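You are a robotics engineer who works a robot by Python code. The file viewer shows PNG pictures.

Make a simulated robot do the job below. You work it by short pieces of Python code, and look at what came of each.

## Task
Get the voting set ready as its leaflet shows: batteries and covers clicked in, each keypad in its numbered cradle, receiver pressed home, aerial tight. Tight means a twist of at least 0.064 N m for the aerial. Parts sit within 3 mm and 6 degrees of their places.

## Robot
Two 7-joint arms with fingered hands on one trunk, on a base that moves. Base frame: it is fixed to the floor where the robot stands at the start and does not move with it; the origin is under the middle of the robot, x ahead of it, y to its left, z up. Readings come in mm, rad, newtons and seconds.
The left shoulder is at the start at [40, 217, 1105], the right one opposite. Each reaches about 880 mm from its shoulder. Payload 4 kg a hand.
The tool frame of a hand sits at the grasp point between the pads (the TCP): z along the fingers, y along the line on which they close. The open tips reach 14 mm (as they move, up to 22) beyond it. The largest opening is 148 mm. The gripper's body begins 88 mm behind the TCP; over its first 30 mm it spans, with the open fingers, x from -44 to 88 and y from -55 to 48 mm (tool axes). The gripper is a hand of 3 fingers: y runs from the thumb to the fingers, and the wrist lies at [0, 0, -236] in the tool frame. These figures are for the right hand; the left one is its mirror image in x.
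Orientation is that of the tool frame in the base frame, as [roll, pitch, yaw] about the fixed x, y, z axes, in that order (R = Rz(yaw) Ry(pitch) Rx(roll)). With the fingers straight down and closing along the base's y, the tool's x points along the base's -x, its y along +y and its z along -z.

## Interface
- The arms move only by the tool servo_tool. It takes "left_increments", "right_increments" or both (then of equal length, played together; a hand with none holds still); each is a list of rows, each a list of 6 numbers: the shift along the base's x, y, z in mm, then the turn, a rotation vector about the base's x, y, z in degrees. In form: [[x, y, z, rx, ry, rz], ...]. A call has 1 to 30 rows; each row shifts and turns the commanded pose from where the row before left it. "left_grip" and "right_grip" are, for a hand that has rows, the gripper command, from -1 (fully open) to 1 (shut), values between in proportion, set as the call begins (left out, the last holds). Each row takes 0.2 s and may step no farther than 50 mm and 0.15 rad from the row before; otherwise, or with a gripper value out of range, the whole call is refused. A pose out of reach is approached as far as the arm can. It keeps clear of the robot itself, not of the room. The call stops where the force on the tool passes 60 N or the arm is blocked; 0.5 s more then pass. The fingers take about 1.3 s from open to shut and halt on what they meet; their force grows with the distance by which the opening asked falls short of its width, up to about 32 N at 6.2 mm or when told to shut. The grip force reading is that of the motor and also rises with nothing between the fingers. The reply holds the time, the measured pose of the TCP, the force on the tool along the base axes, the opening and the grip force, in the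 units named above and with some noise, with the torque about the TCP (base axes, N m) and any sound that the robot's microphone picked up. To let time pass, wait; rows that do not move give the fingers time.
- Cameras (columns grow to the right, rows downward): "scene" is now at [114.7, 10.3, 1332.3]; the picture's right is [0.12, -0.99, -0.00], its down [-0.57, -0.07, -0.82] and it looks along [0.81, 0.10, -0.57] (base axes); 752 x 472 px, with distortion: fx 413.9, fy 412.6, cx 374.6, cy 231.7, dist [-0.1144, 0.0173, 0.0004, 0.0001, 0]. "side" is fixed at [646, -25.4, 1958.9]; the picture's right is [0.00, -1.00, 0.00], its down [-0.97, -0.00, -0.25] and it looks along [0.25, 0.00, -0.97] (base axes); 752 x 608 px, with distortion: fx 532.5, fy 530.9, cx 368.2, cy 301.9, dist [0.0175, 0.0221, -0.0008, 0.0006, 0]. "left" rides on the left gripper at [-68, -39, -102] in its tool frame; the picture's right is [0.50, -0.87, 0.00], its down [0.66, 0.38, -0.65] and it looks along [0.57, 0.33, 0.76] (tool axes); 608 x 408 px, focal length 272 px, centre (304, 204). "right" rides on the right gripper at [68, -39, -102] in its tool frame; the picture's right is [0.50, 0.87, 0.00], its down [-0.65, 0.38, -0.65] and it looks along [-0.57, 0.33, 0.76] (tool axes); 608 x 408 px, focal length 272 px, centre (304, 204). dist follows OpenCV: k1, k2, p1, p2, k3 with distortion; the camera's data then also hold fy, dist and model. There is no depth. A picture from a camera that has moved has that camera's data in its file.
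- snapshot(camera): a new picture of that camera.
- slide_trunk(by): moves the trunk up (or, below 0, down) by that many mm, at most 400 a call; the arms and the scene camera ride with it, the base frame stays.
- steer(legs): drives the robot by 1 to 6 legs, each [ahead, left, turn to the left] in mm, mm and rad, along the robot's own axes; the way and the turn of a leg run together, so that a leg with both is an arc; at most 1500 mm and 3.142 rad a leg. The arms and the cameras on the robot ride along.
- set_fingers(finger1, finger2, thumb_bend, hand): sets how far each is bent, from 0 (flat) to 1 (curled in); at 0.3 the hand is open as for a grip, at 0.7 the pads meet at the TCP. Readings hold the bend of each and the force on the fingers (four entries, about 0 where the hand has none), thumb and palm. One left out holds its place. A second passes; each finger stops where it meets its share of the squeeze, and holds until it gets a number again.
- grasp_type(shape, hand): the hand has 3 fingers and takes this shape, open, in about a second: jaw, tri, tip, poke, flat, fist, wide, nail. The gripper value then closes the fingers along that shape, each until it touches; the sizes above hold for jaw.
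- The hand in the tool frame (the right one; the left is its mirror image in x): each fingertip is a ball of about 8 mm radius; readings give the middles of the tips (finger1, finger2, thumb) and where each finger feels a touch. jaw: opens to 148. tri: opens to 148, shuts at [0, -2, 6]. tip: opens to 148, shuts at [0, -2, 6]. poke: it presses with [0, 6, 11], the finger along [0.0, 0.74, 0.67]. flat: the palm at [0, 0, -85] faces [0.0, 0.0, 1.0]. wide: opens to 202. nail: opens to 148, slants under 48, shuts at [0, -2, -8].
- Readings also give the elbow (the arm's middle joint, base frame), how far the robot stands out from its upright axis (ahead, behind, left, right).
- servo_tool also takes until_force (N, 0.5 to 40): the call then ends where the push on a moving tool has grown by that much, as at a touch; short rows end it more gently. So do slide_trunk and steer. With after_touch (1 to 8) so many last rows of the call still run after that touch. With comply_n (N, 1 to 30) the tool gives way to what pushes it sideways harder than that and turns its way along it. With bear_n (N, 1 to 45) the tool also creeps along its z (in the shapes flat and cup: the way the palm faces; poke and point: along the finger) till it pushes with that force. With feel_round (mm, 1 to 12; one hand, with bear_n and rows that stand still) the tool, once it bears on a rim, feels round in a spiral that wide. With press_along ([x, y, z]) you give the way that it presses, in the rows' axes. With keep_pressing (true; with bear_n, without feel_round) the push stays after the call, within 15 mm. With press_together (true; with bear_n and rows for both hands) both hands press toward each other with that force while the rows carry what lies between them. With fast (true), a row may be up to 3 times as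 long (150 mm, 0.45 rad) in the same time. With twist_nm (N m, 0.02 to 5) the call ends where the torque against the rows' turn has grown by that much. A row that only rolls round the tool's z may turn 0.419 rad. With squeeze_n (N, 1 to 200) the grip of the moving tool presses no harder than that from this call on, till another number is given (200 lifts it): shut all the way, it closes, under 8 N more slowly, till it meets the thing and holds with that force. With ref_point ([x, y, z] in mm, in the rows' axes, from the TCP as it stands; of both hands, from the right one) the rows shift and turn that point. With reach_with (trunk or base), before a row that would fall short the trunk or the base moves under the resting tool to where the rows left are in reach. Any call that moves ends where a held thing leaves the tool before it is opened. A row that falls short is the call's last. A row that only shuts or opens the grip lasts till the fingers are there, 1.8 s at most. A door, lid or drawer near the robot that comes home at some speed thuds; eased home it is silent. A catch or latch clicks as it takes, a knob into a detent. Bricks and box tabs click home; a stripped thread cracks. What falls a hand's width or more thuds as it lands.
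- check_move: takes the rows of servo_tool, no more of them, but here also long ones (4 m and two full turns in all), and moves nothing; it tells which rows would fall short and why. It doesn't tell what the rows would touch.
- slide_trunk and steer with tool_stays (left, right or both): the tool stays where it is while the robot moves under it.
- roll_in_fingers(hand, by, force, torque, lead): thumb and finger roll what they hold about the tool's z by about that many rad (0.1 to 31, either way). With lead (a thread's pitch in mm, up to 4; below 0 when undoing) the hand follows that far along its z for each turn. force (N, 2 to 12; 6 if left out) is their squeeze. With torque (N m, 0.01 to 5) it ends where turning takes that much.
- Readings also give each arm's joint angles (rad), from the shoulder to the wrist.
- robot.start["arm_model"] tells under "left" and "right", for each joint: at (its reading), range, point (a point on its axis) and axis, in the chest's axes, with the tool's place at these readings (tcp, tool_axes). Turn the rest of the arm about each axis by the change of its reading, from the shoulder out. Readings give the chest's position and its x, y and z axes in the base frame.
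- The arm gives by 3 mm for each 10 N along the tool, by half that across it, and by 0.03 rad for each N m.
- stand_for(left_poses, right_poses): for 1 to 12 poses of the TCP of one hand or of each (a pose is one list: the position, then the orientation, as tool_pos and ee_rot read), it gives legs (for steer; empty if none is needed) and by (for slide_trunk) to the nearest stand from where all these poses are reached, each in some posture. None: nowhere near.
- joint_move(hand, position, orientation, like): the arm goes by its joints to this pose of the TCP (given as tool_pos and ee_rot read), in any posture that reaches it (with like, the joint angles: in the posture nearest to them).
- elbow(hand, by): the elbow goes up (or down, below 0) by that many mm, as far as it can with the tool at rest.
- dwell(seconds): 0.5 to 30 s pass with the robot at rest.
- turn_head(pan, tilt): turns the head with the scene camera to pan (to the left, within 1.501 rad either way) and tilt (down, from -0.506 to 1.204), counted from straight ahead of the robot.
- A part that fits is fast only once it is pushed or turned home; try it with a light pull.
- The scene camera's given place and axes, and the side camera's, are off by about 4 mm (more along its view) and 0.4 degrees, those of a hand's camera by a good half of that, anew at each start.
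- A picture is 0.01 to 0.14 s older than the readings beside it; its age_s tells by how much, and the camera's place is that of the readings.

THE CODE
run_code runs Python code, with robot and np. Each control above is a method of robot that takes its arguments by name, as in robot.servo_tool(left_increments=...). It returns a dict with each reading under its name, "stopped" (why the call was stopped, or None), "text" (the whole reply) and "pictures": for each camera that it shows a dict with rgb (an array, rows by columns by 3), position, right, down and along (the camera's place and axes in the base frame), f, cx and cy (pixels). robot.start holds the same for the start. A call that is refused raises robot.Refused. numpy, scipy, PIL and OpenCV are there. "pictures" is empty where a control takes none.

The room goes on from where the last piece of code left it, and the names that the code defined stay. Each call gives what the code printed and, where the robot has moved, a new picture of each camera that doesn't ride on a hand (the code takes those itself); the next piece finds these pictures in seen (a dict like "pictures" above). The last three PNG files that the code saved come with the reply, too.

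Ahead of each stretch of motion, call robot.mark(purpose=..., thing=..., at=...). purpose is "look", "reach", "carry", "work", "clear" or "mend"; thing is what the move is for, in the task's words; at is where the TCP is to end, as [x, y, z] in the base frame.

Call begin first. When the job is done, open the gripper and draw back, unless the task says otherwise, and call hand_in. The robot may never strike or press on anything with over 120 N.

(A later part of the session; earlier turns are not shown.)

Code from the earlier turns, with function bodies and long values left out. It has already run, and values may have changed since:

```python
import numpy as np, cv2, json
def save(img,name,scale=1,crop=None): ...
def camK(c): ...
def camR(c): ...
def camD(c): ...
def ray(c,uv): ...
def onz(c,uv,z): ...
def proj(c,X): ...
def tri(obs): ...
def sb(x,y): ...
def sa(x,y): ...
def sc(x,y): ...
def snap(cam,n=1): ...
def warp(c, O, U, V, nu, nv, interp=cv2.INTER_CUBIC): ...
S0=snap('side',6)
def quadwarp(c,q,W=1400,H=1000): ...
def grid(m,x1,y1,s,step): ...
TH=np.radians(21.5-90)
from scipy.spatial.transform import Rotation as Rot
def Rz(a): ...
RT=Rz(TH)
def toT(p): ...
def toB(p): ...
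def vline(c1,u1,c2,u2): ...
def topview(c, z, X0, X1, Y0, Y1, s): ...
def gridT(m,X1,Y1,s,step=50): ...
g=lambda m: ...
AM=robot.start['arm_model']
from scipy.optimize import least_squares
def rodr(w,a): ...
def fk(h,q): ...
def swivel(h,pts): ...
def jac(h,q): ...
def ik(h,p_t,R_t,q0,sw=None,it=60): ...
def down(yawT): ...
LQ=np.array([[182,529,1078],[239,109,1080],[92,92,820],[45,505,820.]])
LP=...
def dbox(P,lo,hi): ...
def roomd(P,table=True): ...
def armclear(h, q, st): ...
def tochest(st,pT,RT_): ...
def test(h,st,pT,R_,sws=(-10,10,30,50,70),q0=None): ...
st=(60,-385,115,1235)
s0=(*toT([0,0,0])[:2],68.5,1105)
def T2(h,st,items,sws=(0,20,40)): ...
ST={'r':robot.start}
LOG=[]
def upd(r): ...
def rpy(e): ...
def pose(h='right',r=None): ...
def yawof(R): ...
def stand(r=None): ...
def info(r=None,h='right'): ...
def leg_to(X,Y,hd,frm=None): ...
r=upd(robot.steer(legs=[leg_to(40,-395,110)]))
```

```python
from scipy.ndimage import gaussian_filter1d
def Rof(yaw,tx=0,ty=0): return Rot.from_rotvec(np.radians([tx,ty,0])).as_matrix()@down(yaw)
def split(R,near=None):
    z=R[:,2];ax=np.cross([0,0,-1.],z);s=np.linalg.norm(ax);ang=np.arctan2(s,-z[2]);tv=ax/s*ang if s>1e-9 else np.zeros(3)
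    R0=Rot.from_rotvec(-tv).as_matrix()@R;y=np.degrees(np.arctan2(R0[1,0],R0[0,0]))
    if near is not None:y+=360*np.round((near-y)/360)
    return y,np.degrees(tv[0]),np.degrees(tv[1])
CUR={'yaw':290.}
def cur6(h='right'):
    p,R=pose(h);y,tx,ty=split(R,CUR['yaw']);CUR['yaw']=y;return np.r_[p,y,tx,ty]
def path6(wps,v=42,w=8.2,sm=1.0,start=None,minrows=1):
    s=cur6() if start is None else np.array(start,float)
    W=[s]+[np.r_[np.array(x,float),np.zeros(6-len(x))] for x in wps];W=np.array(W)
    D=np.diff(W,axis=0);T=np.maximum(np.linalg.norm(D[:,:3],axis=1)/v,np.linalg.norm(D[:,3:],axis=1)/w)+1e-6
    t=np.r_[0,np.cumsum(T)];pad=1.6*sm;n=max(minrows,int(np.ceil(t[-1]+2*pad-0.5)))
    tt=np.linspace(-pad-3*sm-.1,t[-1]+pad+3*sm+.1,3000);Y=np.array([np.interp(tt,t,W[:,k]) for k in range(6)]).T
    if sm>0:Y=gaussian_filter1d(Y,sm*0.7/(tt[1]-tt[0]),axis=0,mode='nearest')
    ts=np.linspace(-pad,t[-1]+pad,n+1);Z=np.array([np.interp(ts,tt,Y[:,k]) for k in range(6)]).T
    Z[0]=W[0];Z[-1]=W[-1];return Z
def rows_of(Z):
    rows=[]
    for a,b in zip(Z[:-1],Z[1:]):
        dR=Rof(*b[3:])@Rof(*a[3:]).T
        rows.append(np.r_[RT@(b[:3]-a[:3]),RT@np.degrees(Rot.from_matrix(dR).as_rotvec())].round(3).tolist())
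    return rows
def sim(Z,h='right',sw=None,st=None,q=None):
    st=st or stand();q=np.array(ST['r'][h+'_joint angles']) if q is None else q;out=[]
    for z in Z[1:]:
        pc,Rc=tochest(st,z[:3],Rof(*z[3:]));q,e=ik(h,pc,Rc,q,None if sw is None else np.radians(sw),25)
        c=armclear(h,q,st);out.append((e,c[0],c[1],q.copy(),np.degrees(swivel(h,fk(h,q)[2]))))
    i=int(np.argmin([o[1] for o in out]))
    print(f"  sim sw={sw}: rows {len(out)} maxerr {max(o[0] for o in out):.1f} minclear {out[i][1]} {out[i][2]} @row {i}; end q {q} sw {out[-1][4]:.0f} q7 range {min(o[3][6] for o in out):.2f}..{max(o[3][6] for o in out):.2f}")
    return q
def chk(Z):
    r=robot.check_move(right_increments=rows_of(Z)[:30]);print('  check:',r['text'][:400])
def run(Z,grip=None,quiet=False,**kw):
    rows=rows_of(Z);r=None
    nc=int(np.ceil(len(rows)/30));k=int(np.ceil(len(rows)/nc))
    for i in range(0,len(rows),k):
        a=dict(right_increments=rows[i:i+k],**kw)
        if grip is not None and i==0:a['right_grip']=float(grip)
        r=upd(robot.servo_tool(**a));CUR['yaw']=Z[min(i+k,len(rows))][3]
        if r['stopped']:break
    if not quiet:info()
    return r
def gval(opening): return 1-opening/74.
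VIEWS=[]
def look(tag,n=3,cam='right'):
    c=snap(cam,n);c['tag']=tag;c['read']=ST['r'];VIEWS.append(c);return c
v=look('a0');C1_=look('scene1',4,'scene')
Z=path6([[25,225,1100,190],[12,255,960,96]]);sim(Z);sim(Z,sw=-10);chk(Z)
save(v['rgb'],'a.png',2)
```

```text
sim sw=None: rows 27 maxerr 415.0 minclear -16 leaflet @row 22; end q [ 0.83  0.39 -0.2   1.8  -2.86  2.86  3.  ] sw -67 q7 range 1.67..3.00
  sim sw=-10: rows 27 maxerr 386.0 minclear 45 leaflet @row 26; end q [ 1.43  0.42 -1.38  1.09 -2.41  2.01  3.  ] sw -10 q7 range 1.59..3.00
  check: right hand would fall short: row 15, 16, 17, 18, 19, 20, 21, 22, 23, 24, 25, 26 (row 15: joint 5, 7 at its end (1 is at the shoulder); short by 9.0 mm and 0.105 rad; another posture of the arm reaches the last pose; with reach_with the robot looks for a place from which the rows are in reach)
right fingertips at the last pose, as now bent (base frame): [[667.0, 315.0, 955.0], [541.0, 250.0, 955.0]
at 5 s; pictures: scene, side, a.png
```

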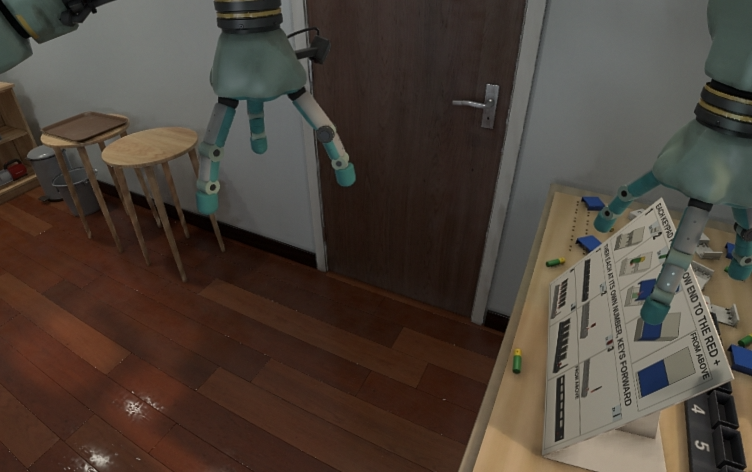

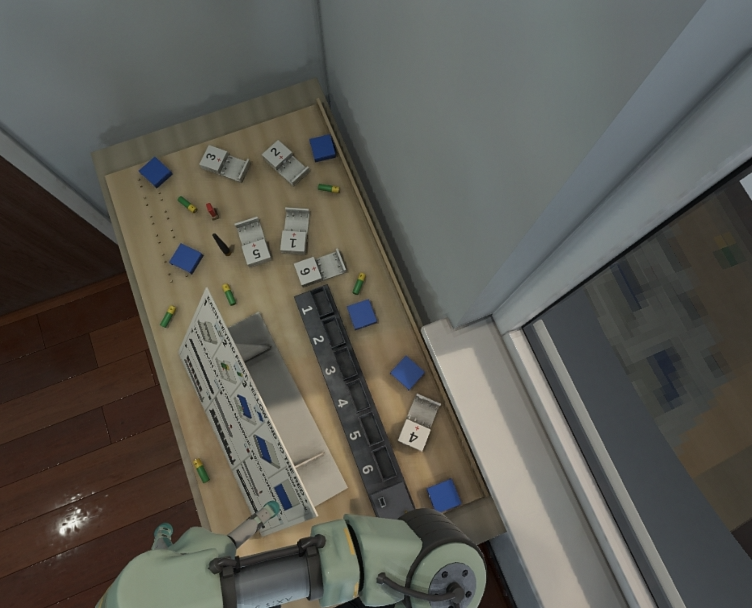

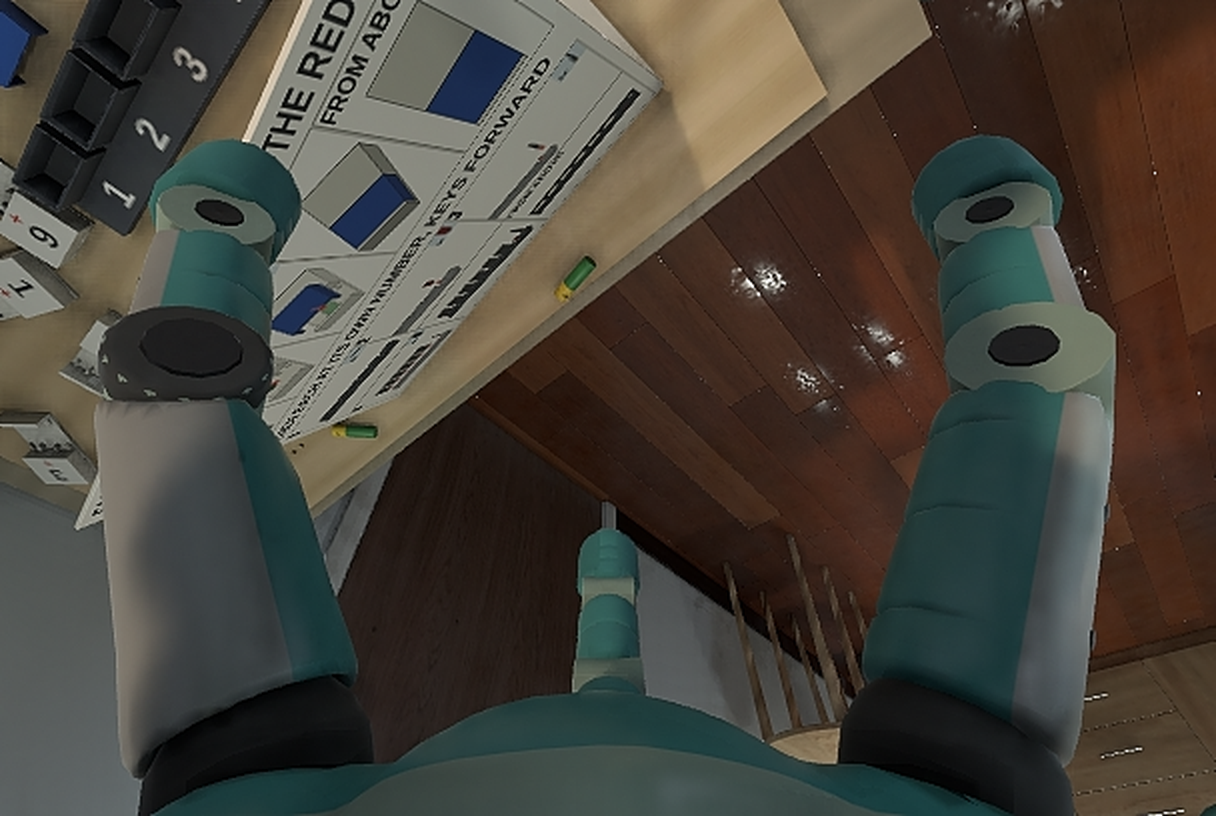

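```python
Z=path6([[30,215,1110,365],[12,255,960,456]]);sim(Z);sim(Z,sw=-10);chk(Z)
r=robot.check_move(right_increments=rows_of(Z));print({k:v for k,v in r.items() if k not in('text','pictures')})
if 'short' not in r['text']:
    run(Z,grip=gval(46))
    v=look('B1a');save(v['rgb'],'a.png',2)
```

```text
sim sw=None: rows 23 maxerr 0.0 minclear 97 leaflet @row 22; end q [ 1.63  0.42 -1.82  1.09 -1.92  1.68 -1.19] sw 13 q7 range -1.19..1.65
  sim sw=-10: rows 23 maxerr 0.0 minclear 46 leaflet @row 21; end q [ 1.44  0.42 -1.38  1.09 -2.4   2.   -1.35] sw -10 q7 range -1.35..1.57
  check: every row is in reach
right fingertips at the last pose, as now bent (base frame): [[666.0, 315.0, 955.0], [540.0, 250.0, 955.0], [547.0, 391.0, 955.0]]
{'stopped': None, 'every row is in reach': '', 'right fingertips at the last pose, as now bent (base frame)': [[666.0, 315.0, 955.0], [540.0, 250.0, 955.0], [547.0, 391.0, 955.0]]}
t 10.9 stop None | p [ 13.49 253.07 962.2 ] yaw 95.94 zaxis [ 0.05 -0.17] | F [-0.63  0.03 -0.1 ] M [-0.02 -0.    0.  ] w 45.2 gf 0.1
   bend [0.58, 0.58, 0.58] ff [0.1, 0.0, 0.0, 0.0, 0.1, 0.0] tips [[26.2, 15.5, 6.5], [-26.2, 15.2, 5.6], [0.3, -31.2, 5.8]] | q [ 1.66  0.44 -1.83  1.15 -1.92  1.67 -1.16] sw 13 clear (103, 'leaflet')
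   >> ["right joints allow a turn about the tool's z of: [4.538, -1.745]", "right joints allow a turn about the tool's z of: [4.538, -1.745]"]
at 11 s; pictures: scene, side, a.png
```

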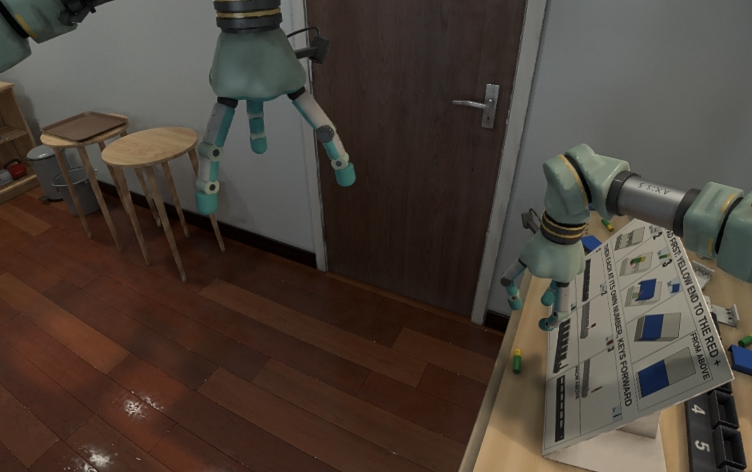

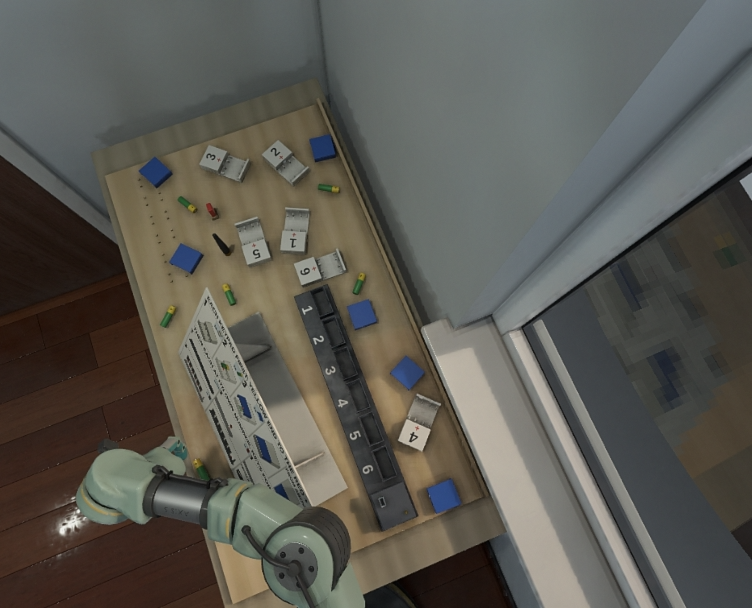

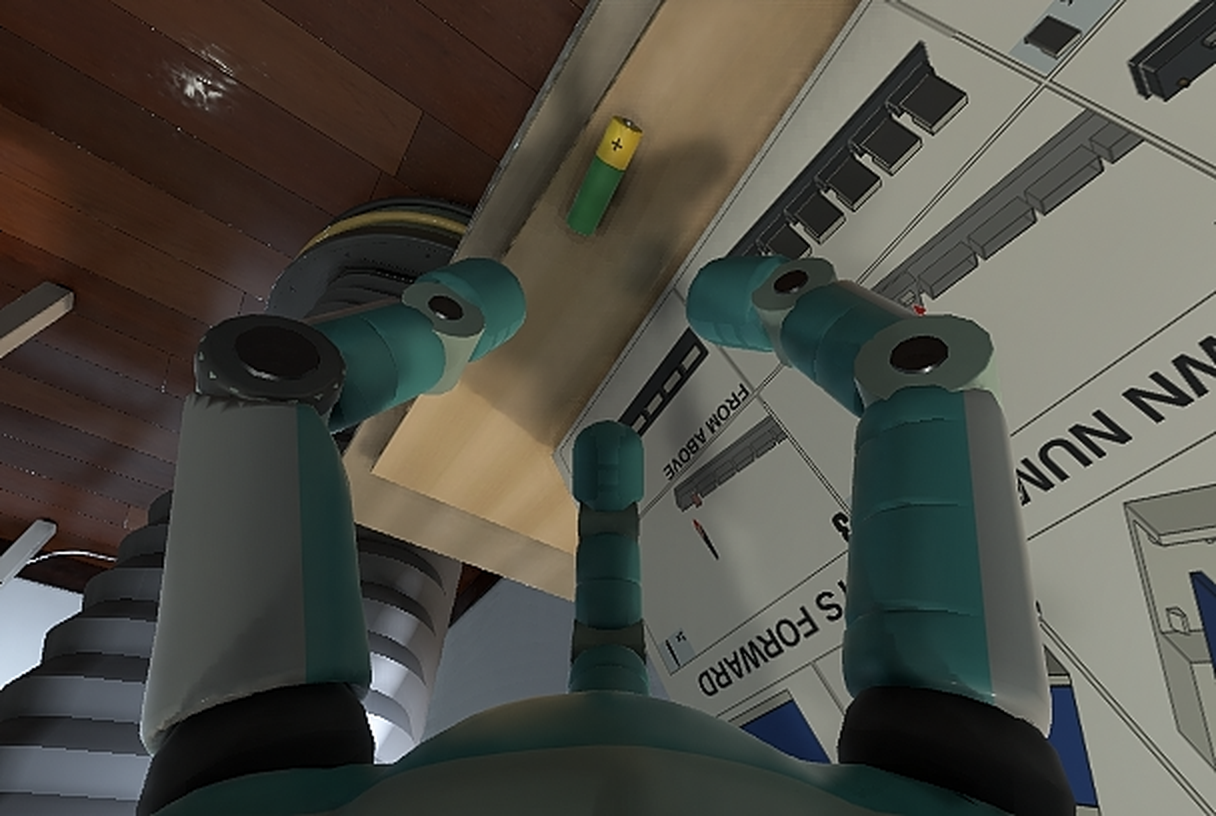

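```python
for i in range(5):
    s=robot.snapshot(camera='right');c=s['pictures']['right'];print(c['position'],np.round(c['along'],4).tolist())
print(s.keys(), s['text'])
r=ST['r'];p=np.array(r['right_tool_pos']);R=rpy(r['right_ee_rot']);print(R.T@(v['position']-p),(camR(v)@R).round(4).tolist())
# finger joints
def toolcam(c):
    r=c['read'];p=np.array(r['right_tool_pos']);R=rpy(r['right_ee_rot']);d=dict(c);d['position']=R.T@(c['position']-p)
    for k in('right','down','along'):d[k]=R.T@c[k]
    return d
for c,us in ((VIEWS[0],[(1023,345),(989,208)]),(v,[(919,354),(790,281)])):
    t=toolcam(c);n=np.array([.5,-.866,0])
    for u in us:
        d=ray(t,np.array(u)/2-0.25)[0];X=t['position']+d*(10.3-n@t['position'])/(n@d);print('joint r,z',X@[.866,.5,0],X[2])
# leaflet
U=LQ[1]-LQ[0];U[2]=0;U/=np.linalg.norm(U);Vv=(LQ[3]+LQ[2]-LQ[0]-LQ[1]);Vv-=U*(Vv@U);Vv/=np.linalg.norm(Vv)
save(warp(v,toB(LQ[0]+U*0+Vv*100),RT@U*0.3,RT@Vv*0.3,1450,720),'a.png')
save(warp(VIEWS[0],toB(LQ[0]-U*10-Vv*10),RT@U*0.3,RT@Vv*0.3,1500,1080),'b.png')
save(v['rgb'],'c.png',10,(270,45,340,130))
```

```text
[ 627.9  384.8 1063.5] [-0.3525, -0.5529, -0.755]
[ 627.9  384.8 1063.5] [-0.3525, -0.5529, -0.755]
[ 627.9  384.8 1063.5] [-0.3525, -0.5529, -0.755]
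[ 627.9  384.8 1063.5] [-0.3525, -0.5529, -0.755]
[ 627.9  384.8 1063.5] [-0.3525, -0.5529, -0.755]
dict_keys(['stopped', 'text', 'taken', 'pictures']) taken
[  68.57  -40.34 -101.53] [[0.5003, 0.8658, -0.0012], [-0.6558, 0.378, -0.6535], [-0.5654, 0.3278, 0.7569]]
joint r,z 64.619275320124 -46.60688895540839
joint r,z 75.50413086225446 -16.312494488612316
joint r,z 54.74525822957947 -39.957588442356034
joint r,z 44.55438107583343 -9.046742718838956
at 11 s; pictures: a.png, b.png, c.png
```

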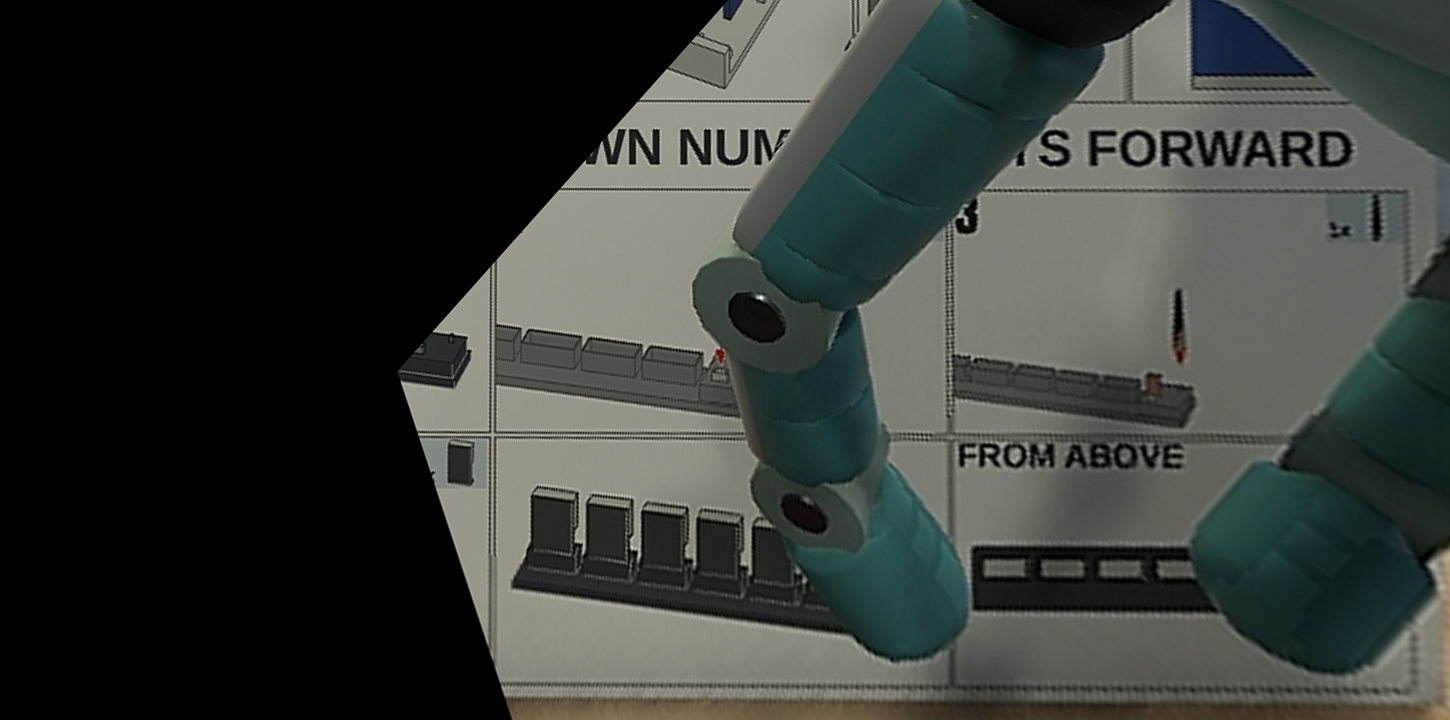

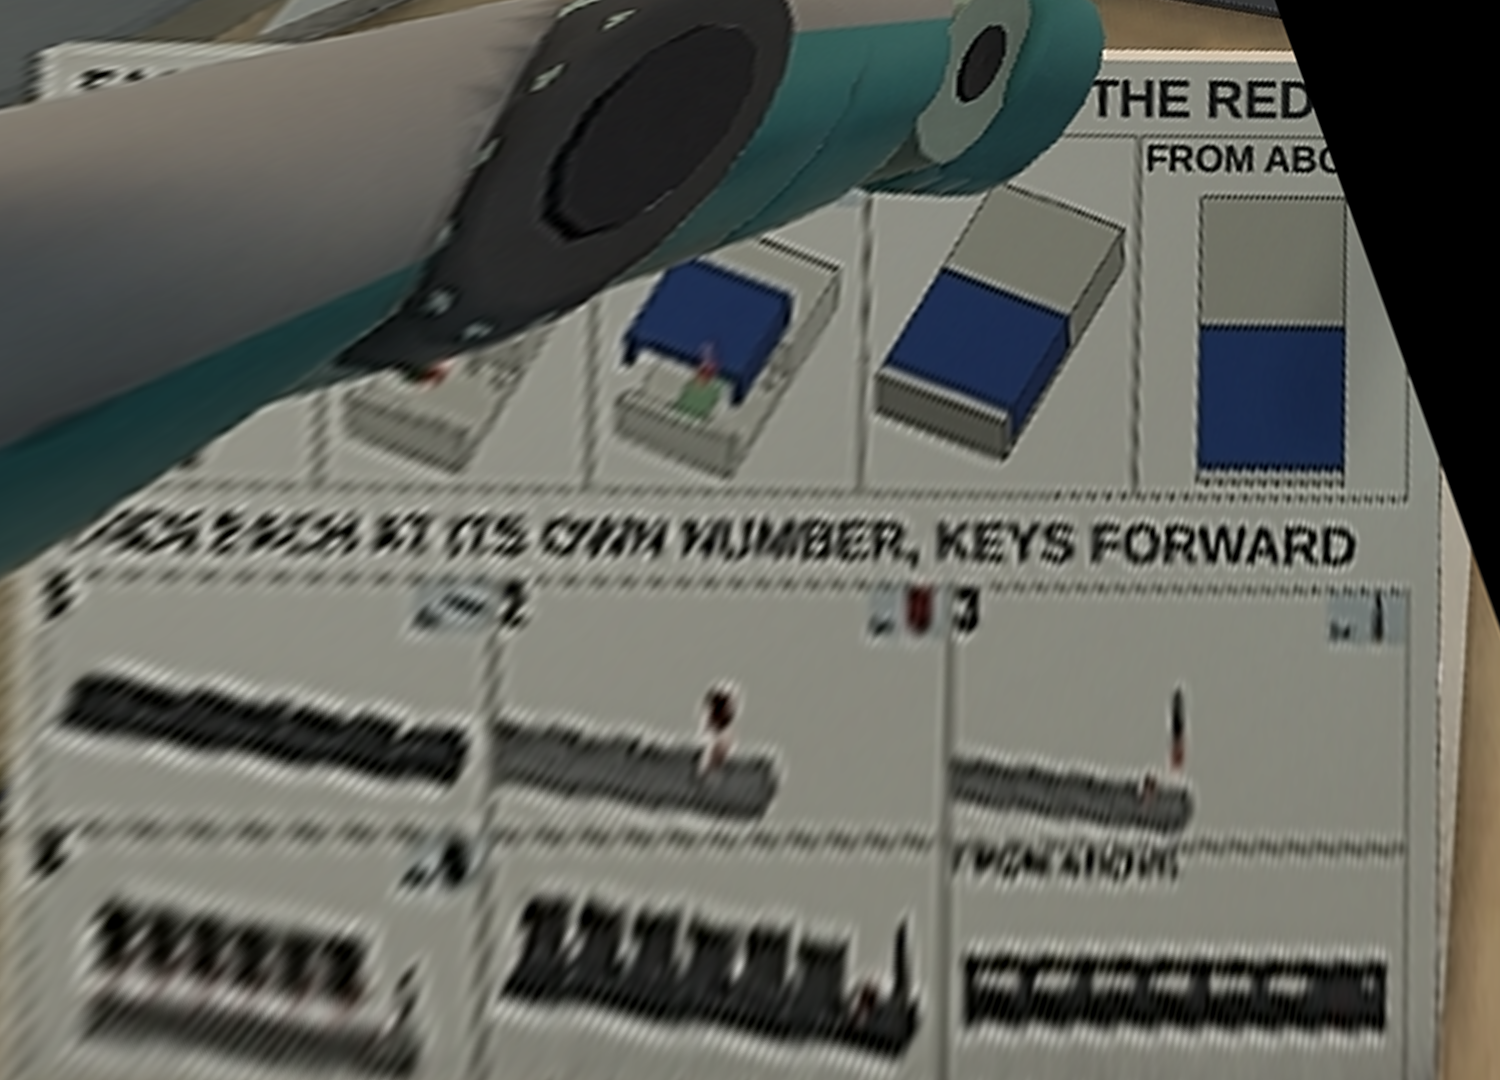

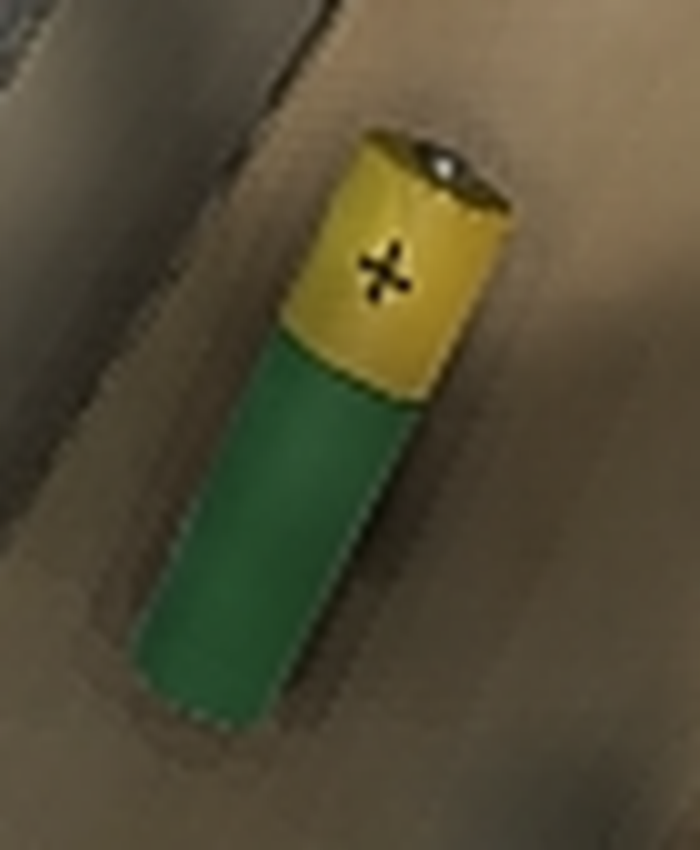

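```python
from scipy.ndimage import map_coordinates
# nominal hand camera mount (tool frame)
_a=np.radians(40.8)
MR=np.array([[.5,.8660254,0],[-np.cos(_a)*.8660254,np.cos(_a)*.5,-np.sin(_a)],[-np.sin(_a)*.8660254,np.sin(_a)*.5,np.cos(_a)]]);MP=np.array([68,-39.26,-102.])
for c in VIEWS:
    if c['tag'].startswith('scene'):continue
    t=toolcam(c);print(t['position'],np.degrees(Rot.from_matrix(MR.T@camR(t)).as_rotvec()))
def toolpose(c):
    U_,_,Vt=np.linalg.svd(camR(c));Rc=U_@Vt;R=Rc.T@MR;p=c['position']-R@MP
    return toT(p),RT.T@R
HE=np.zeros(6)   # hand-eye correction: shift (tool mm), turn (tool deg)
def camT(c,he=None):
    # camera in the table frame
    d=dict(c)
    if 'dist' in c:
        d['position']=toT(c['position'])
        for k in('right','down','along'):d[k]=RT.T@c[k]
        return d
    he=HE if he is None else he
    p,R=toolpose(c);d['position']=p+R@(MP+he[:3]);A=MR@Rot.from_rotvec(np.radians(he[3:])).as_matrix().T@R.T
    d['right'],d['down'],d['along']=A;return d
def fpts(b):
    rt=82-185*(b-.3)
    return np.array([[38,-97],[np.interp(b,[.3,.58,.7],[64.6,54.7,46]),np.interp(b,[.3,.58,.7],[-46.6,-40,-38])],[np.interp(b,[.3,.58,.7],[75.5,44.6,25]),np.interp(b,[.3,.58,.7],[-16.3,-9,-8])],[rt,6]])
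FD=np.array([[.866,.5],[-.866,.5],[0,-1.]])
def fingerballs(bends,n=6):
    out=[]
    for d,b in zip(FD,bends):
        q=fpts(b);P3=np.c_[q[:,:1]*d,q[:,1]]
        out+= [x for a,b_ in zip(P3[:-1],P3[1:]) for x in np.linspace(a,b_,n)]
    return np.array(out)
def bends_of(r):
    t=np.array(r['right_fingertips']);return .3+(82-(t[:,:2]*FD).sum(1))/185
def occluded(c,X,rad=11.5):
    if 'dist' in c:return np.zeros(len(X),bool)
    p,R=toolpose(c);B=fingerballs(bends_of(c['read']))@R.T+p;o=camT(c)['position']
    D=X-o;L=np.linalg.norm(D,axis=1);D=D/L[:,None];t=D@(B-o).T
    d2=((B-o)**2).sum(1)[None]-t**2
    return ((d2<rad**2)&(t<L[:,None]+4)).any(1)
def pj(ct,X):
    if 'dist' in ct:return proj(ct,X)
    Y=(X-ct['position'])@camR(ct).T;return Y[:,:2]/Y[:,2:]*ct['f']+[ct['cx']+PP[0],ct['cy']+PP[1]]
PP=[-0.5,-0.5]
def seg(a,b,n,m=0.08):
    a,b=np.array(a,float),np.array(b,float);t=np.linspace(m,1-m,n)[:,None];d=(b-a)/np.linalg.norm(b-a)
    return np.c_[a+(b-a)*t,np.tile(d,(n,1))]
def xf(E,P6):
    R=Rz(np.radians(P6[3]))@Rot.from_euler('xy',P6[4:6],degrees=True).as_matrix();return E[:,:3]@R.T+P6[:3],E[:,3:]@R.T
def localcam(ct,P6):
    R=Rz(np.radians(P6[3]))@Rot.from_euler('xy',P6[4:6],degrees=True).as_matrix();return R.T@(ct['position']-P6[:3])
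DIM=dict(bl=49.,br=7.1,by=8.,kw=54.,kh=47.,kb=52.,ke=4.,kt=22.,kf=4.,cw=54.,cl=51.,ch=18.)
def m_bat(o,D):
    # x toward the yellow end
    L,r=D['bl']/2,D['br'];a0=np.arctan2(o[2],o[1]);da=np.arccos(r/np.hypot(o[1],o[2]));E=[]
    for a in(a0-da,a0+da):E.append(seg([-L,r*np.cos(a),r*np.sin(a)],[L,r*np.cos(a),r*np.sin(a)],24,.04))
    aa=a0+np.linspace(-1.1,1.1,10)
    for x in(-L,D['by'],L):E.append(np.c_[np.full(10,x),r*np.cos(aa),r*np.sin(aa),np.zeros(10),-np.sin(aa),np.cos(aa)])
    return np.vstack(E)
def findedges(c,ct,X,T,win,chan=None):
    uv=pj(ct,X);t=pj(ct,X+T*0.5)-uv;t/=np.linalg.norm(t,axis=1,keepdims=True)+1e-9;n=np.c_[-t[:,1],t[:,0]]
    img=c['flt'];s=np.arange(-win-1,win+1.01,0.25);prof=0
    for k in(-1,0,1):
        Q=uv[:,None]+n[:,None]*s[None,:,None]+t[:,None]*k*0.7
        prof=prof+np.stack([map_coordinates(img[...,j],[Q[...,1],Q[...,0]],order=1,mode='nearest') for j in range(3)],-1)/3
    gr=gaussian_filter1d(prof,2.4,axis=1,order=1)*4
    if chan is None:gm=np.linalg.norm(gr,axis=2)
    else:gm=chan(gr)
    gw=gm*np.exp(-0.5*(s/(win*0.9))**2);gw[:,:4]=0;gw[:,-4:]=0
    ismax=np.zeros_like(gm,bool);ismax[:,1:-1]=(gm[:,1:-1]>=gm[:,:-2])&(gm[:,1:-1]>=gm[:,2:]);gw=gw*ismax
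    i=np.clip(gw.argmax(1),1,len(s)-2);k=np.arange(len(i));y0,y1,y2=gm[k,i-1],gm[k,i],gm[k,i+1]
    off=s[i]+0.25*np.clip(0.5*(y0-y2)/(y0-2*y1+y2-1e-9),-1,1)
    H,W=img.shape[:2];ok=(gw.max(1)>2.5)&(uv[:,0]>3)&(uv[:,0]<W-4)&(uv[:,1]>3)&(uv[:,1]<H-4)
    return uv+n*off[:,None],n,ok,y1
def chroma(gr): return np.linalg.norm(gr-gr.mean(2,keepdims=True),axis=2)*2+0.4*np.abs(gr.mean(2))
def fit(model,views,P0,free=(0,1,3),dims=(),wins=(6,4,2.5,2),chan=None,hide=None,verbose=True,prior=None):
    P=np.r_[np.array(P0,float),np.zeros(6-len(P0))];D=dict(DIM);free=list(free);cts=[camT(c) for c in views]
    for win in wins:
        obs=[]
        for c,ct in zip(views,cts):
            o=localcam(ct,P);X,T=xf(model(o,D),P);m,n,ok,g_=findedges(c,ct,X,T,win,chan);ok&=~occluded(c,X)
            if hide:ok&=~hide(c,ct,X)
            obs.append((o,m,n,ok,np.clip(g_/12,0.3,1)))
        def res(x):
            P_=P.copy();P_[free]=x[:len(free)];D_=dict(D);D_.update(zip(dims,x[len(free):]))
            rr=[(((pj(ct,xf(model(o,D_),P_)[0])-m)*n).sum(1)*w)[ok] for ct,(o,m,n,ok,w) in zip(cts,obs)]
            return np.concatenate(rr+[0.02*(x-x0)])
        x0=np.r_[P[free],[D[k] for k in dims]];s=least_squares(res,x0,loss='cauchy',f_scale=max(0.35,win/6))
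        P[free]=s.x[:len(free)];D.update(zip(dims,s.x[len(free):]))
    rr=res(s.x)[:-len(x0)]
    if verbose:print('fit',P,{k:round(float(D[k]),2) for k in dims},'n',len(rr),'med',round(float(np.median(np.abs(rr))),2),'in %.2f'%np.mean(np.abs(rr)<0.6))
    return dict(P=P,D=D,obs=obs,views=views,model=model)
def overlay(fits,c,size=800,mar=14,gam=0.7):
    ct=camT(c);fits=fits if isinstance(fits,list) else [fits];U_=[]
    for f in fits:
        X,_=xf(f['model'](localcam(ct,f['P']),f['D']),f['P']);U_.append((pj(ct,X),occluded(c,X)))
    al=np.vstack([u for u,_ in U_]);ce=(al.min(0)+al.max(0))/2;hw=(al.max(0)-al.min(0)).max()/2+mar;s=size/(2*hw)
    M=np.array([[s,0,-(ce[0]-hw)*s],[0,s,-(ce[1]-hw)*s]]);im=cv2.warpAffine((255*(c['rgb']/255.)**gam).astype(np.uint8),M,(size,size),flags=cv2.INTER_CUBIC)
    for (u,oc),col in zip(U_,[(255,0,0),(255,255,0),(255,0,255),(0,255,255)]*3):
        for q,o_ in zip(u,oc):
            if not o_:cv2.circle(im,tuple(np.round(M@np.r_[q,1]).astype(int)),2,col,-1)
    return im
print(toolpose(v)[0],split(toolpose(v)[1]))
ct=camT(v);a,b=onz(ct,(313,64),827),onz(ct,(290,112),827);print(a,b)
f=fit(m_bat,[v],[*((a+b)/2),np.degrees(np.arctan2(*(a-b)[[1,0]]))],dims=('bl','br','by'),chan=chroma)
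f2=fit(m_bat,[VIEWS[0],v],f['P'],free=(0,1,2,3),dims=('bl','br','by'),chan=chroma)
save(np.hstack([overlay(f,v),overlay(f2,VIEWS[0])]),'a.png')
```

```text
[  68.26  -39.16 -101.97] [-0.04 -0.04 -0.04]
[  68.57  -40.34 -101.53] [ 0.06 -0.03  0.02]
[ 12.48 253.59 961.74] (np.float64(95.96366401843304), np.float64(-0.1331669949435387), np.float64(-0.11279790444548418))
[  5.88 274.95 827.  ] [ 12.97 231.73 827.  ]
fit [  9.71 253.77 827.    99.49   0.     0.  ] {'bl': 46.63, 'br': 6.69, 'by': 7.86} n 78 med 0.09 in 0.97
fit [ 10.77 252.01 820.87  99.39   0.     0.  ] {'bl': 47.86, 'br': 6.83, 'by': 8.08} n 156 med 0.22 in 0.90
at 11 s; pictures: a.png
```

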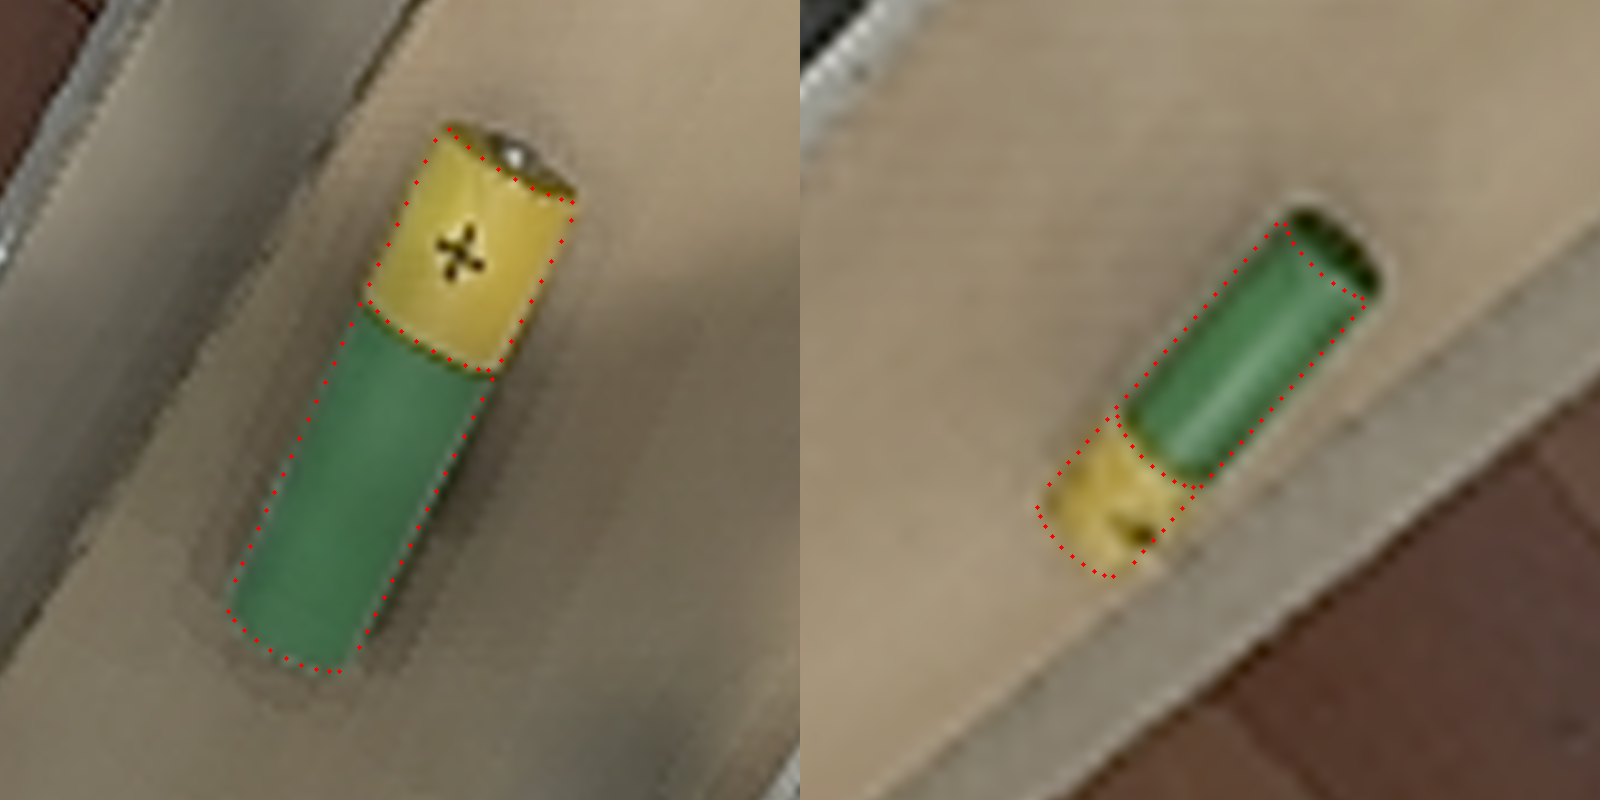

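```python
def cur6(h='right'):
    c=robot.snapshot(camera='right')['pictures']['right'];p,R=toolpose(c);y,tx,ty=split(R,CUR['yaw']);CUR['yaw']=y;return np.r_[p,y,tx,ty]
def info(r=None,h='right',full=False):
    r=r or ST['r'];c=cur6();q=np.array(r[h+'_joint angles'])
    print(f"t {r['time']} stop {r['stopped']} | {c} | F {np.array(r[h+'_ft_force'])@RT} M {np.array(r[h+'_ft_torque'])@RT} w {r[h+'_width']} gf {r[h+'_grasp_force']}")
    print('   ff',r[h+'_finger forces'],'tips',r[h+'_fingertips'],'| q7 %.2f'%q[6],'sw %.0f'%np.degrees(swivel(h,fk(h,q)[2])),'clear',armclear(h,q,stand(r))[:2])
    known=('time','left_','trunk travel','robot x','stands out','chest','head pan','right joints allow','left joints allow')+tuple('right_'+k for k in('tool_pos','ee_rot','ft_force','ft_torque','width','grasp_force','shape','bend','finger forces','fingertips','joint angles','elbow'))
    ex=[l for l in r['text'].split('\n') if l.strip() and not l.startswith(known)]
    if ex:print('   >>',ex)
def tcp_for(ptT,yaw,off):
    # TCP position such that tool-frame point off lies at ptT
    return np.array(ptT,float)-down(yaw)@np.array(off,float)
p=tcp_for([10.3,252.7,857],369.4,[0,8.8,7]);print(p)
Z=path6([[*p,369.4]]);sim(Z)
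run(Z)
v=look('B1b');f=fit(m_bat,[v],[10.3,252.7,824,99.4],dims=('bl','br','by'),chan=chroma,wins=(8,5,3,2))
f2=fit(m_bat,[VIEWS[0],VIEWS[2],v],f['P'],free=(0,1,2,3),dims=('bl','br','by'),chan=chroma)
save(v['rgb'],'a.png',2);save(np.hstack([overlay(f,v),overlay(f2,v)]),'b.png')
```

```text
[  8.86 261.38 864.  ]
  sim sw=None: rows 14 maxerr 0.0 minclear 33 leaflet @row 12; end q [ 1.41  0.37 -1.69  0.94 -2.06  1.6   0.29] sw 6 q7 range -1.18..0.29
t 14.3 stop None | [  7.63 261.26 862.01 369.26  -0.     0.  ] | F [-0.    0.54 -0.2 ] M [-0.01  0.01 -0.04] w 45.2 gf 0.0
   ff [0.0, 0.0, 0.0, 0.0, 0.0, 0.0] tips [[26.2, 15.5, 6.5], [-26.2, 15.2, 5.6], [0.3, -31.2, 5.8]] | q7 0.32 sw 5 clear (32, 'leaflet')
fit [ 10.55 246.34 824.    90.56   0.     0.  ] {'bl': 50.91, 'br': 9.34, 'by': 8.68} n 21 med 0.04 in 1.00
fit [ 11.67 246.2  821.71  99.41   0.     0.  ] {'bl': 46.04, 'br': 6.85, 'by': 14.2} n 151 med 0.13 in 0.85
at 14 s; pictures: scene, side, a.png, b.png
```

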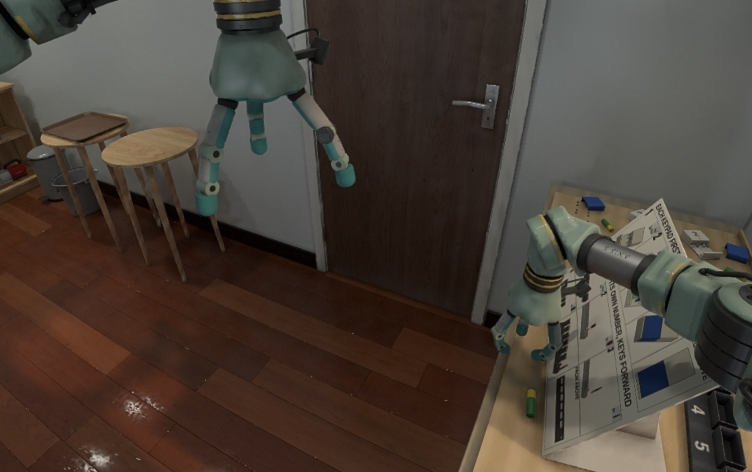

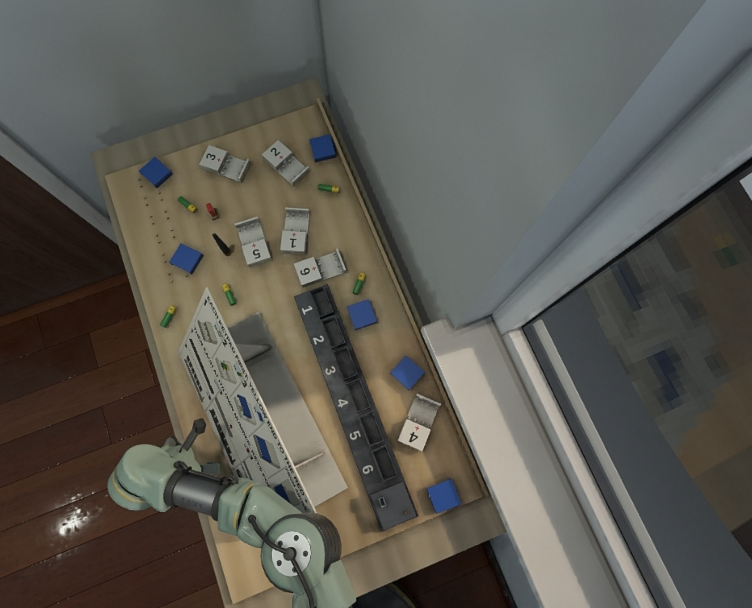

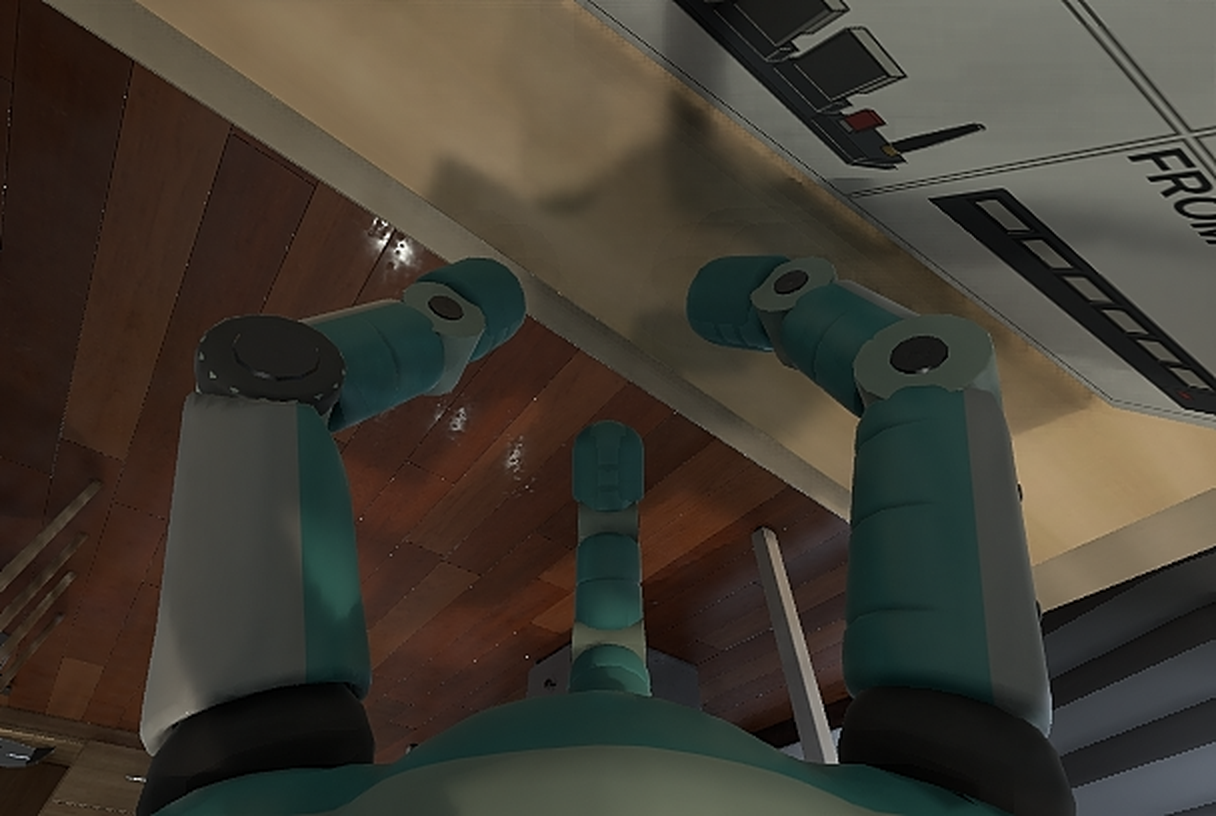

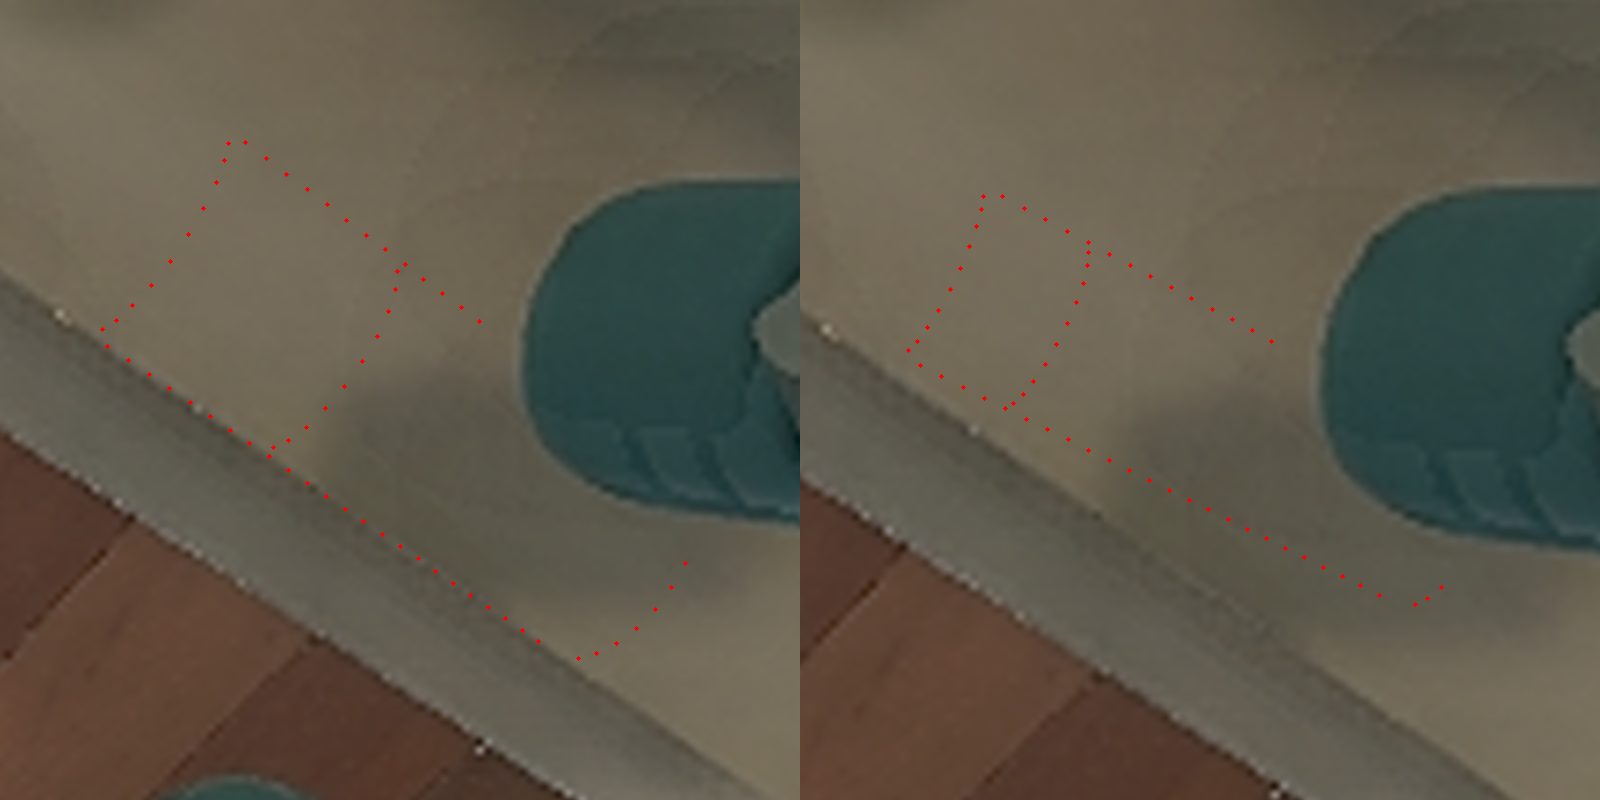

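```python
C2_=look('scene2',4,'scene');S2=look('side2',4,'side')
ct=camT(C2_);print(onz(ct,(531,392),825),onz(ct,(530,414),825), onz(camT(C1_),(517,352),825),onz(camT(C1_),(516,371),825))
a=cv2.resize(C1_['rgb'][300:460,460:620],None,fx=5,fy=5,interpolation=cv2.INTER_CUBIC);b=cv2.resize(C2_['rgb'][300:460,460:620],None,fx=5,fy=5,interpolation=cv2.INTER_CUBIC)
save(np.hstack([a,b]),'a.png')
d=np.abs(S2['flt']-S0['flt']).max(2);save(np.clip(d*5,0,255).astype(np.uint8),'b.png',1.5)
print(ST['r']['text'])
```

```text
[ 46.44 198.28 825.  ] [ 53.   154.45 825.  ] [  5.71 275.05 825.  ] [ 13.08 230.44 825.  ]
time: 14.3
left_tool_pos: [257.1, 523.1, 1241.9]
left_ee_rot: [3.141, -0.002, -2.423]
left_ft_force: [0.1, 0.4, 0.0]
left_ft_torque: [-0.02, -0.03, 0.03]
left_width: 148.1
left_grasp_force: 0.0
left_shape: jaw
left_bend: [0.3, 0.3, 0.3]
left_finger forces: [0.0, 0.1, 0.0, 0.1, 0.1, 0.1]
left_fingertips: [[-70.9, 41.0, 6.1], [70.9, 40.7, 6.1], [0.0, -81.7, 6.3]]
left_joint angles: [2.178, 0.517, -1.742, 1.419, -1.869, 2.232, -1.456]
left_elbow: [-16.9, 543.6, 1408.9]
right_tool_pos: [590.6, 325.9, 862.3]
right_ee_rot: [3.14, 0.0, -1.037]
right_ft_force: [0.5, 0.2, -0.2]
right_ft_torque: [0.01, 0.01, -0.04]
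right_width: 45.2
right_grasp_force: 0.0
right_shape: jaw
right_bend: [0.58, 0.58, 0.58]
right_finger forces: [0.0, 0.0, 0.0, 0.0, 0.0, 0.0]
right_fingertips: [[26.2, 15.5, 6.5], [-26.2, 15.2, 5.6], [0.3, -31.2, 5.8]]
right_joint angles: [1.403, 0.382, -1.665, 0.986, -2.098, 1.613, 0.318]
right_elbow: [491.8, 67.0, 1163.3]
right joints allow a turn about the tool's z of: [2.967, -3.316]
trunk travel left (down, up): [-393.0, 113.0]
robot x, y, heading: [-10.8, 55.0, 0.719]
stands out: [701.0, 276.0, 445.0, 395.0]
chest position: [-5.6, 60.4, 1222.4]
chest axes: [[0.7528, 0.6582, -0.0053], [-0.6582, 0.7528, -0.0002], [0.0039, 0.0036, 1.0]]
head pan, tilt: [0.122, 0.602]
at 14 s; pictures: a.png, b.png
```

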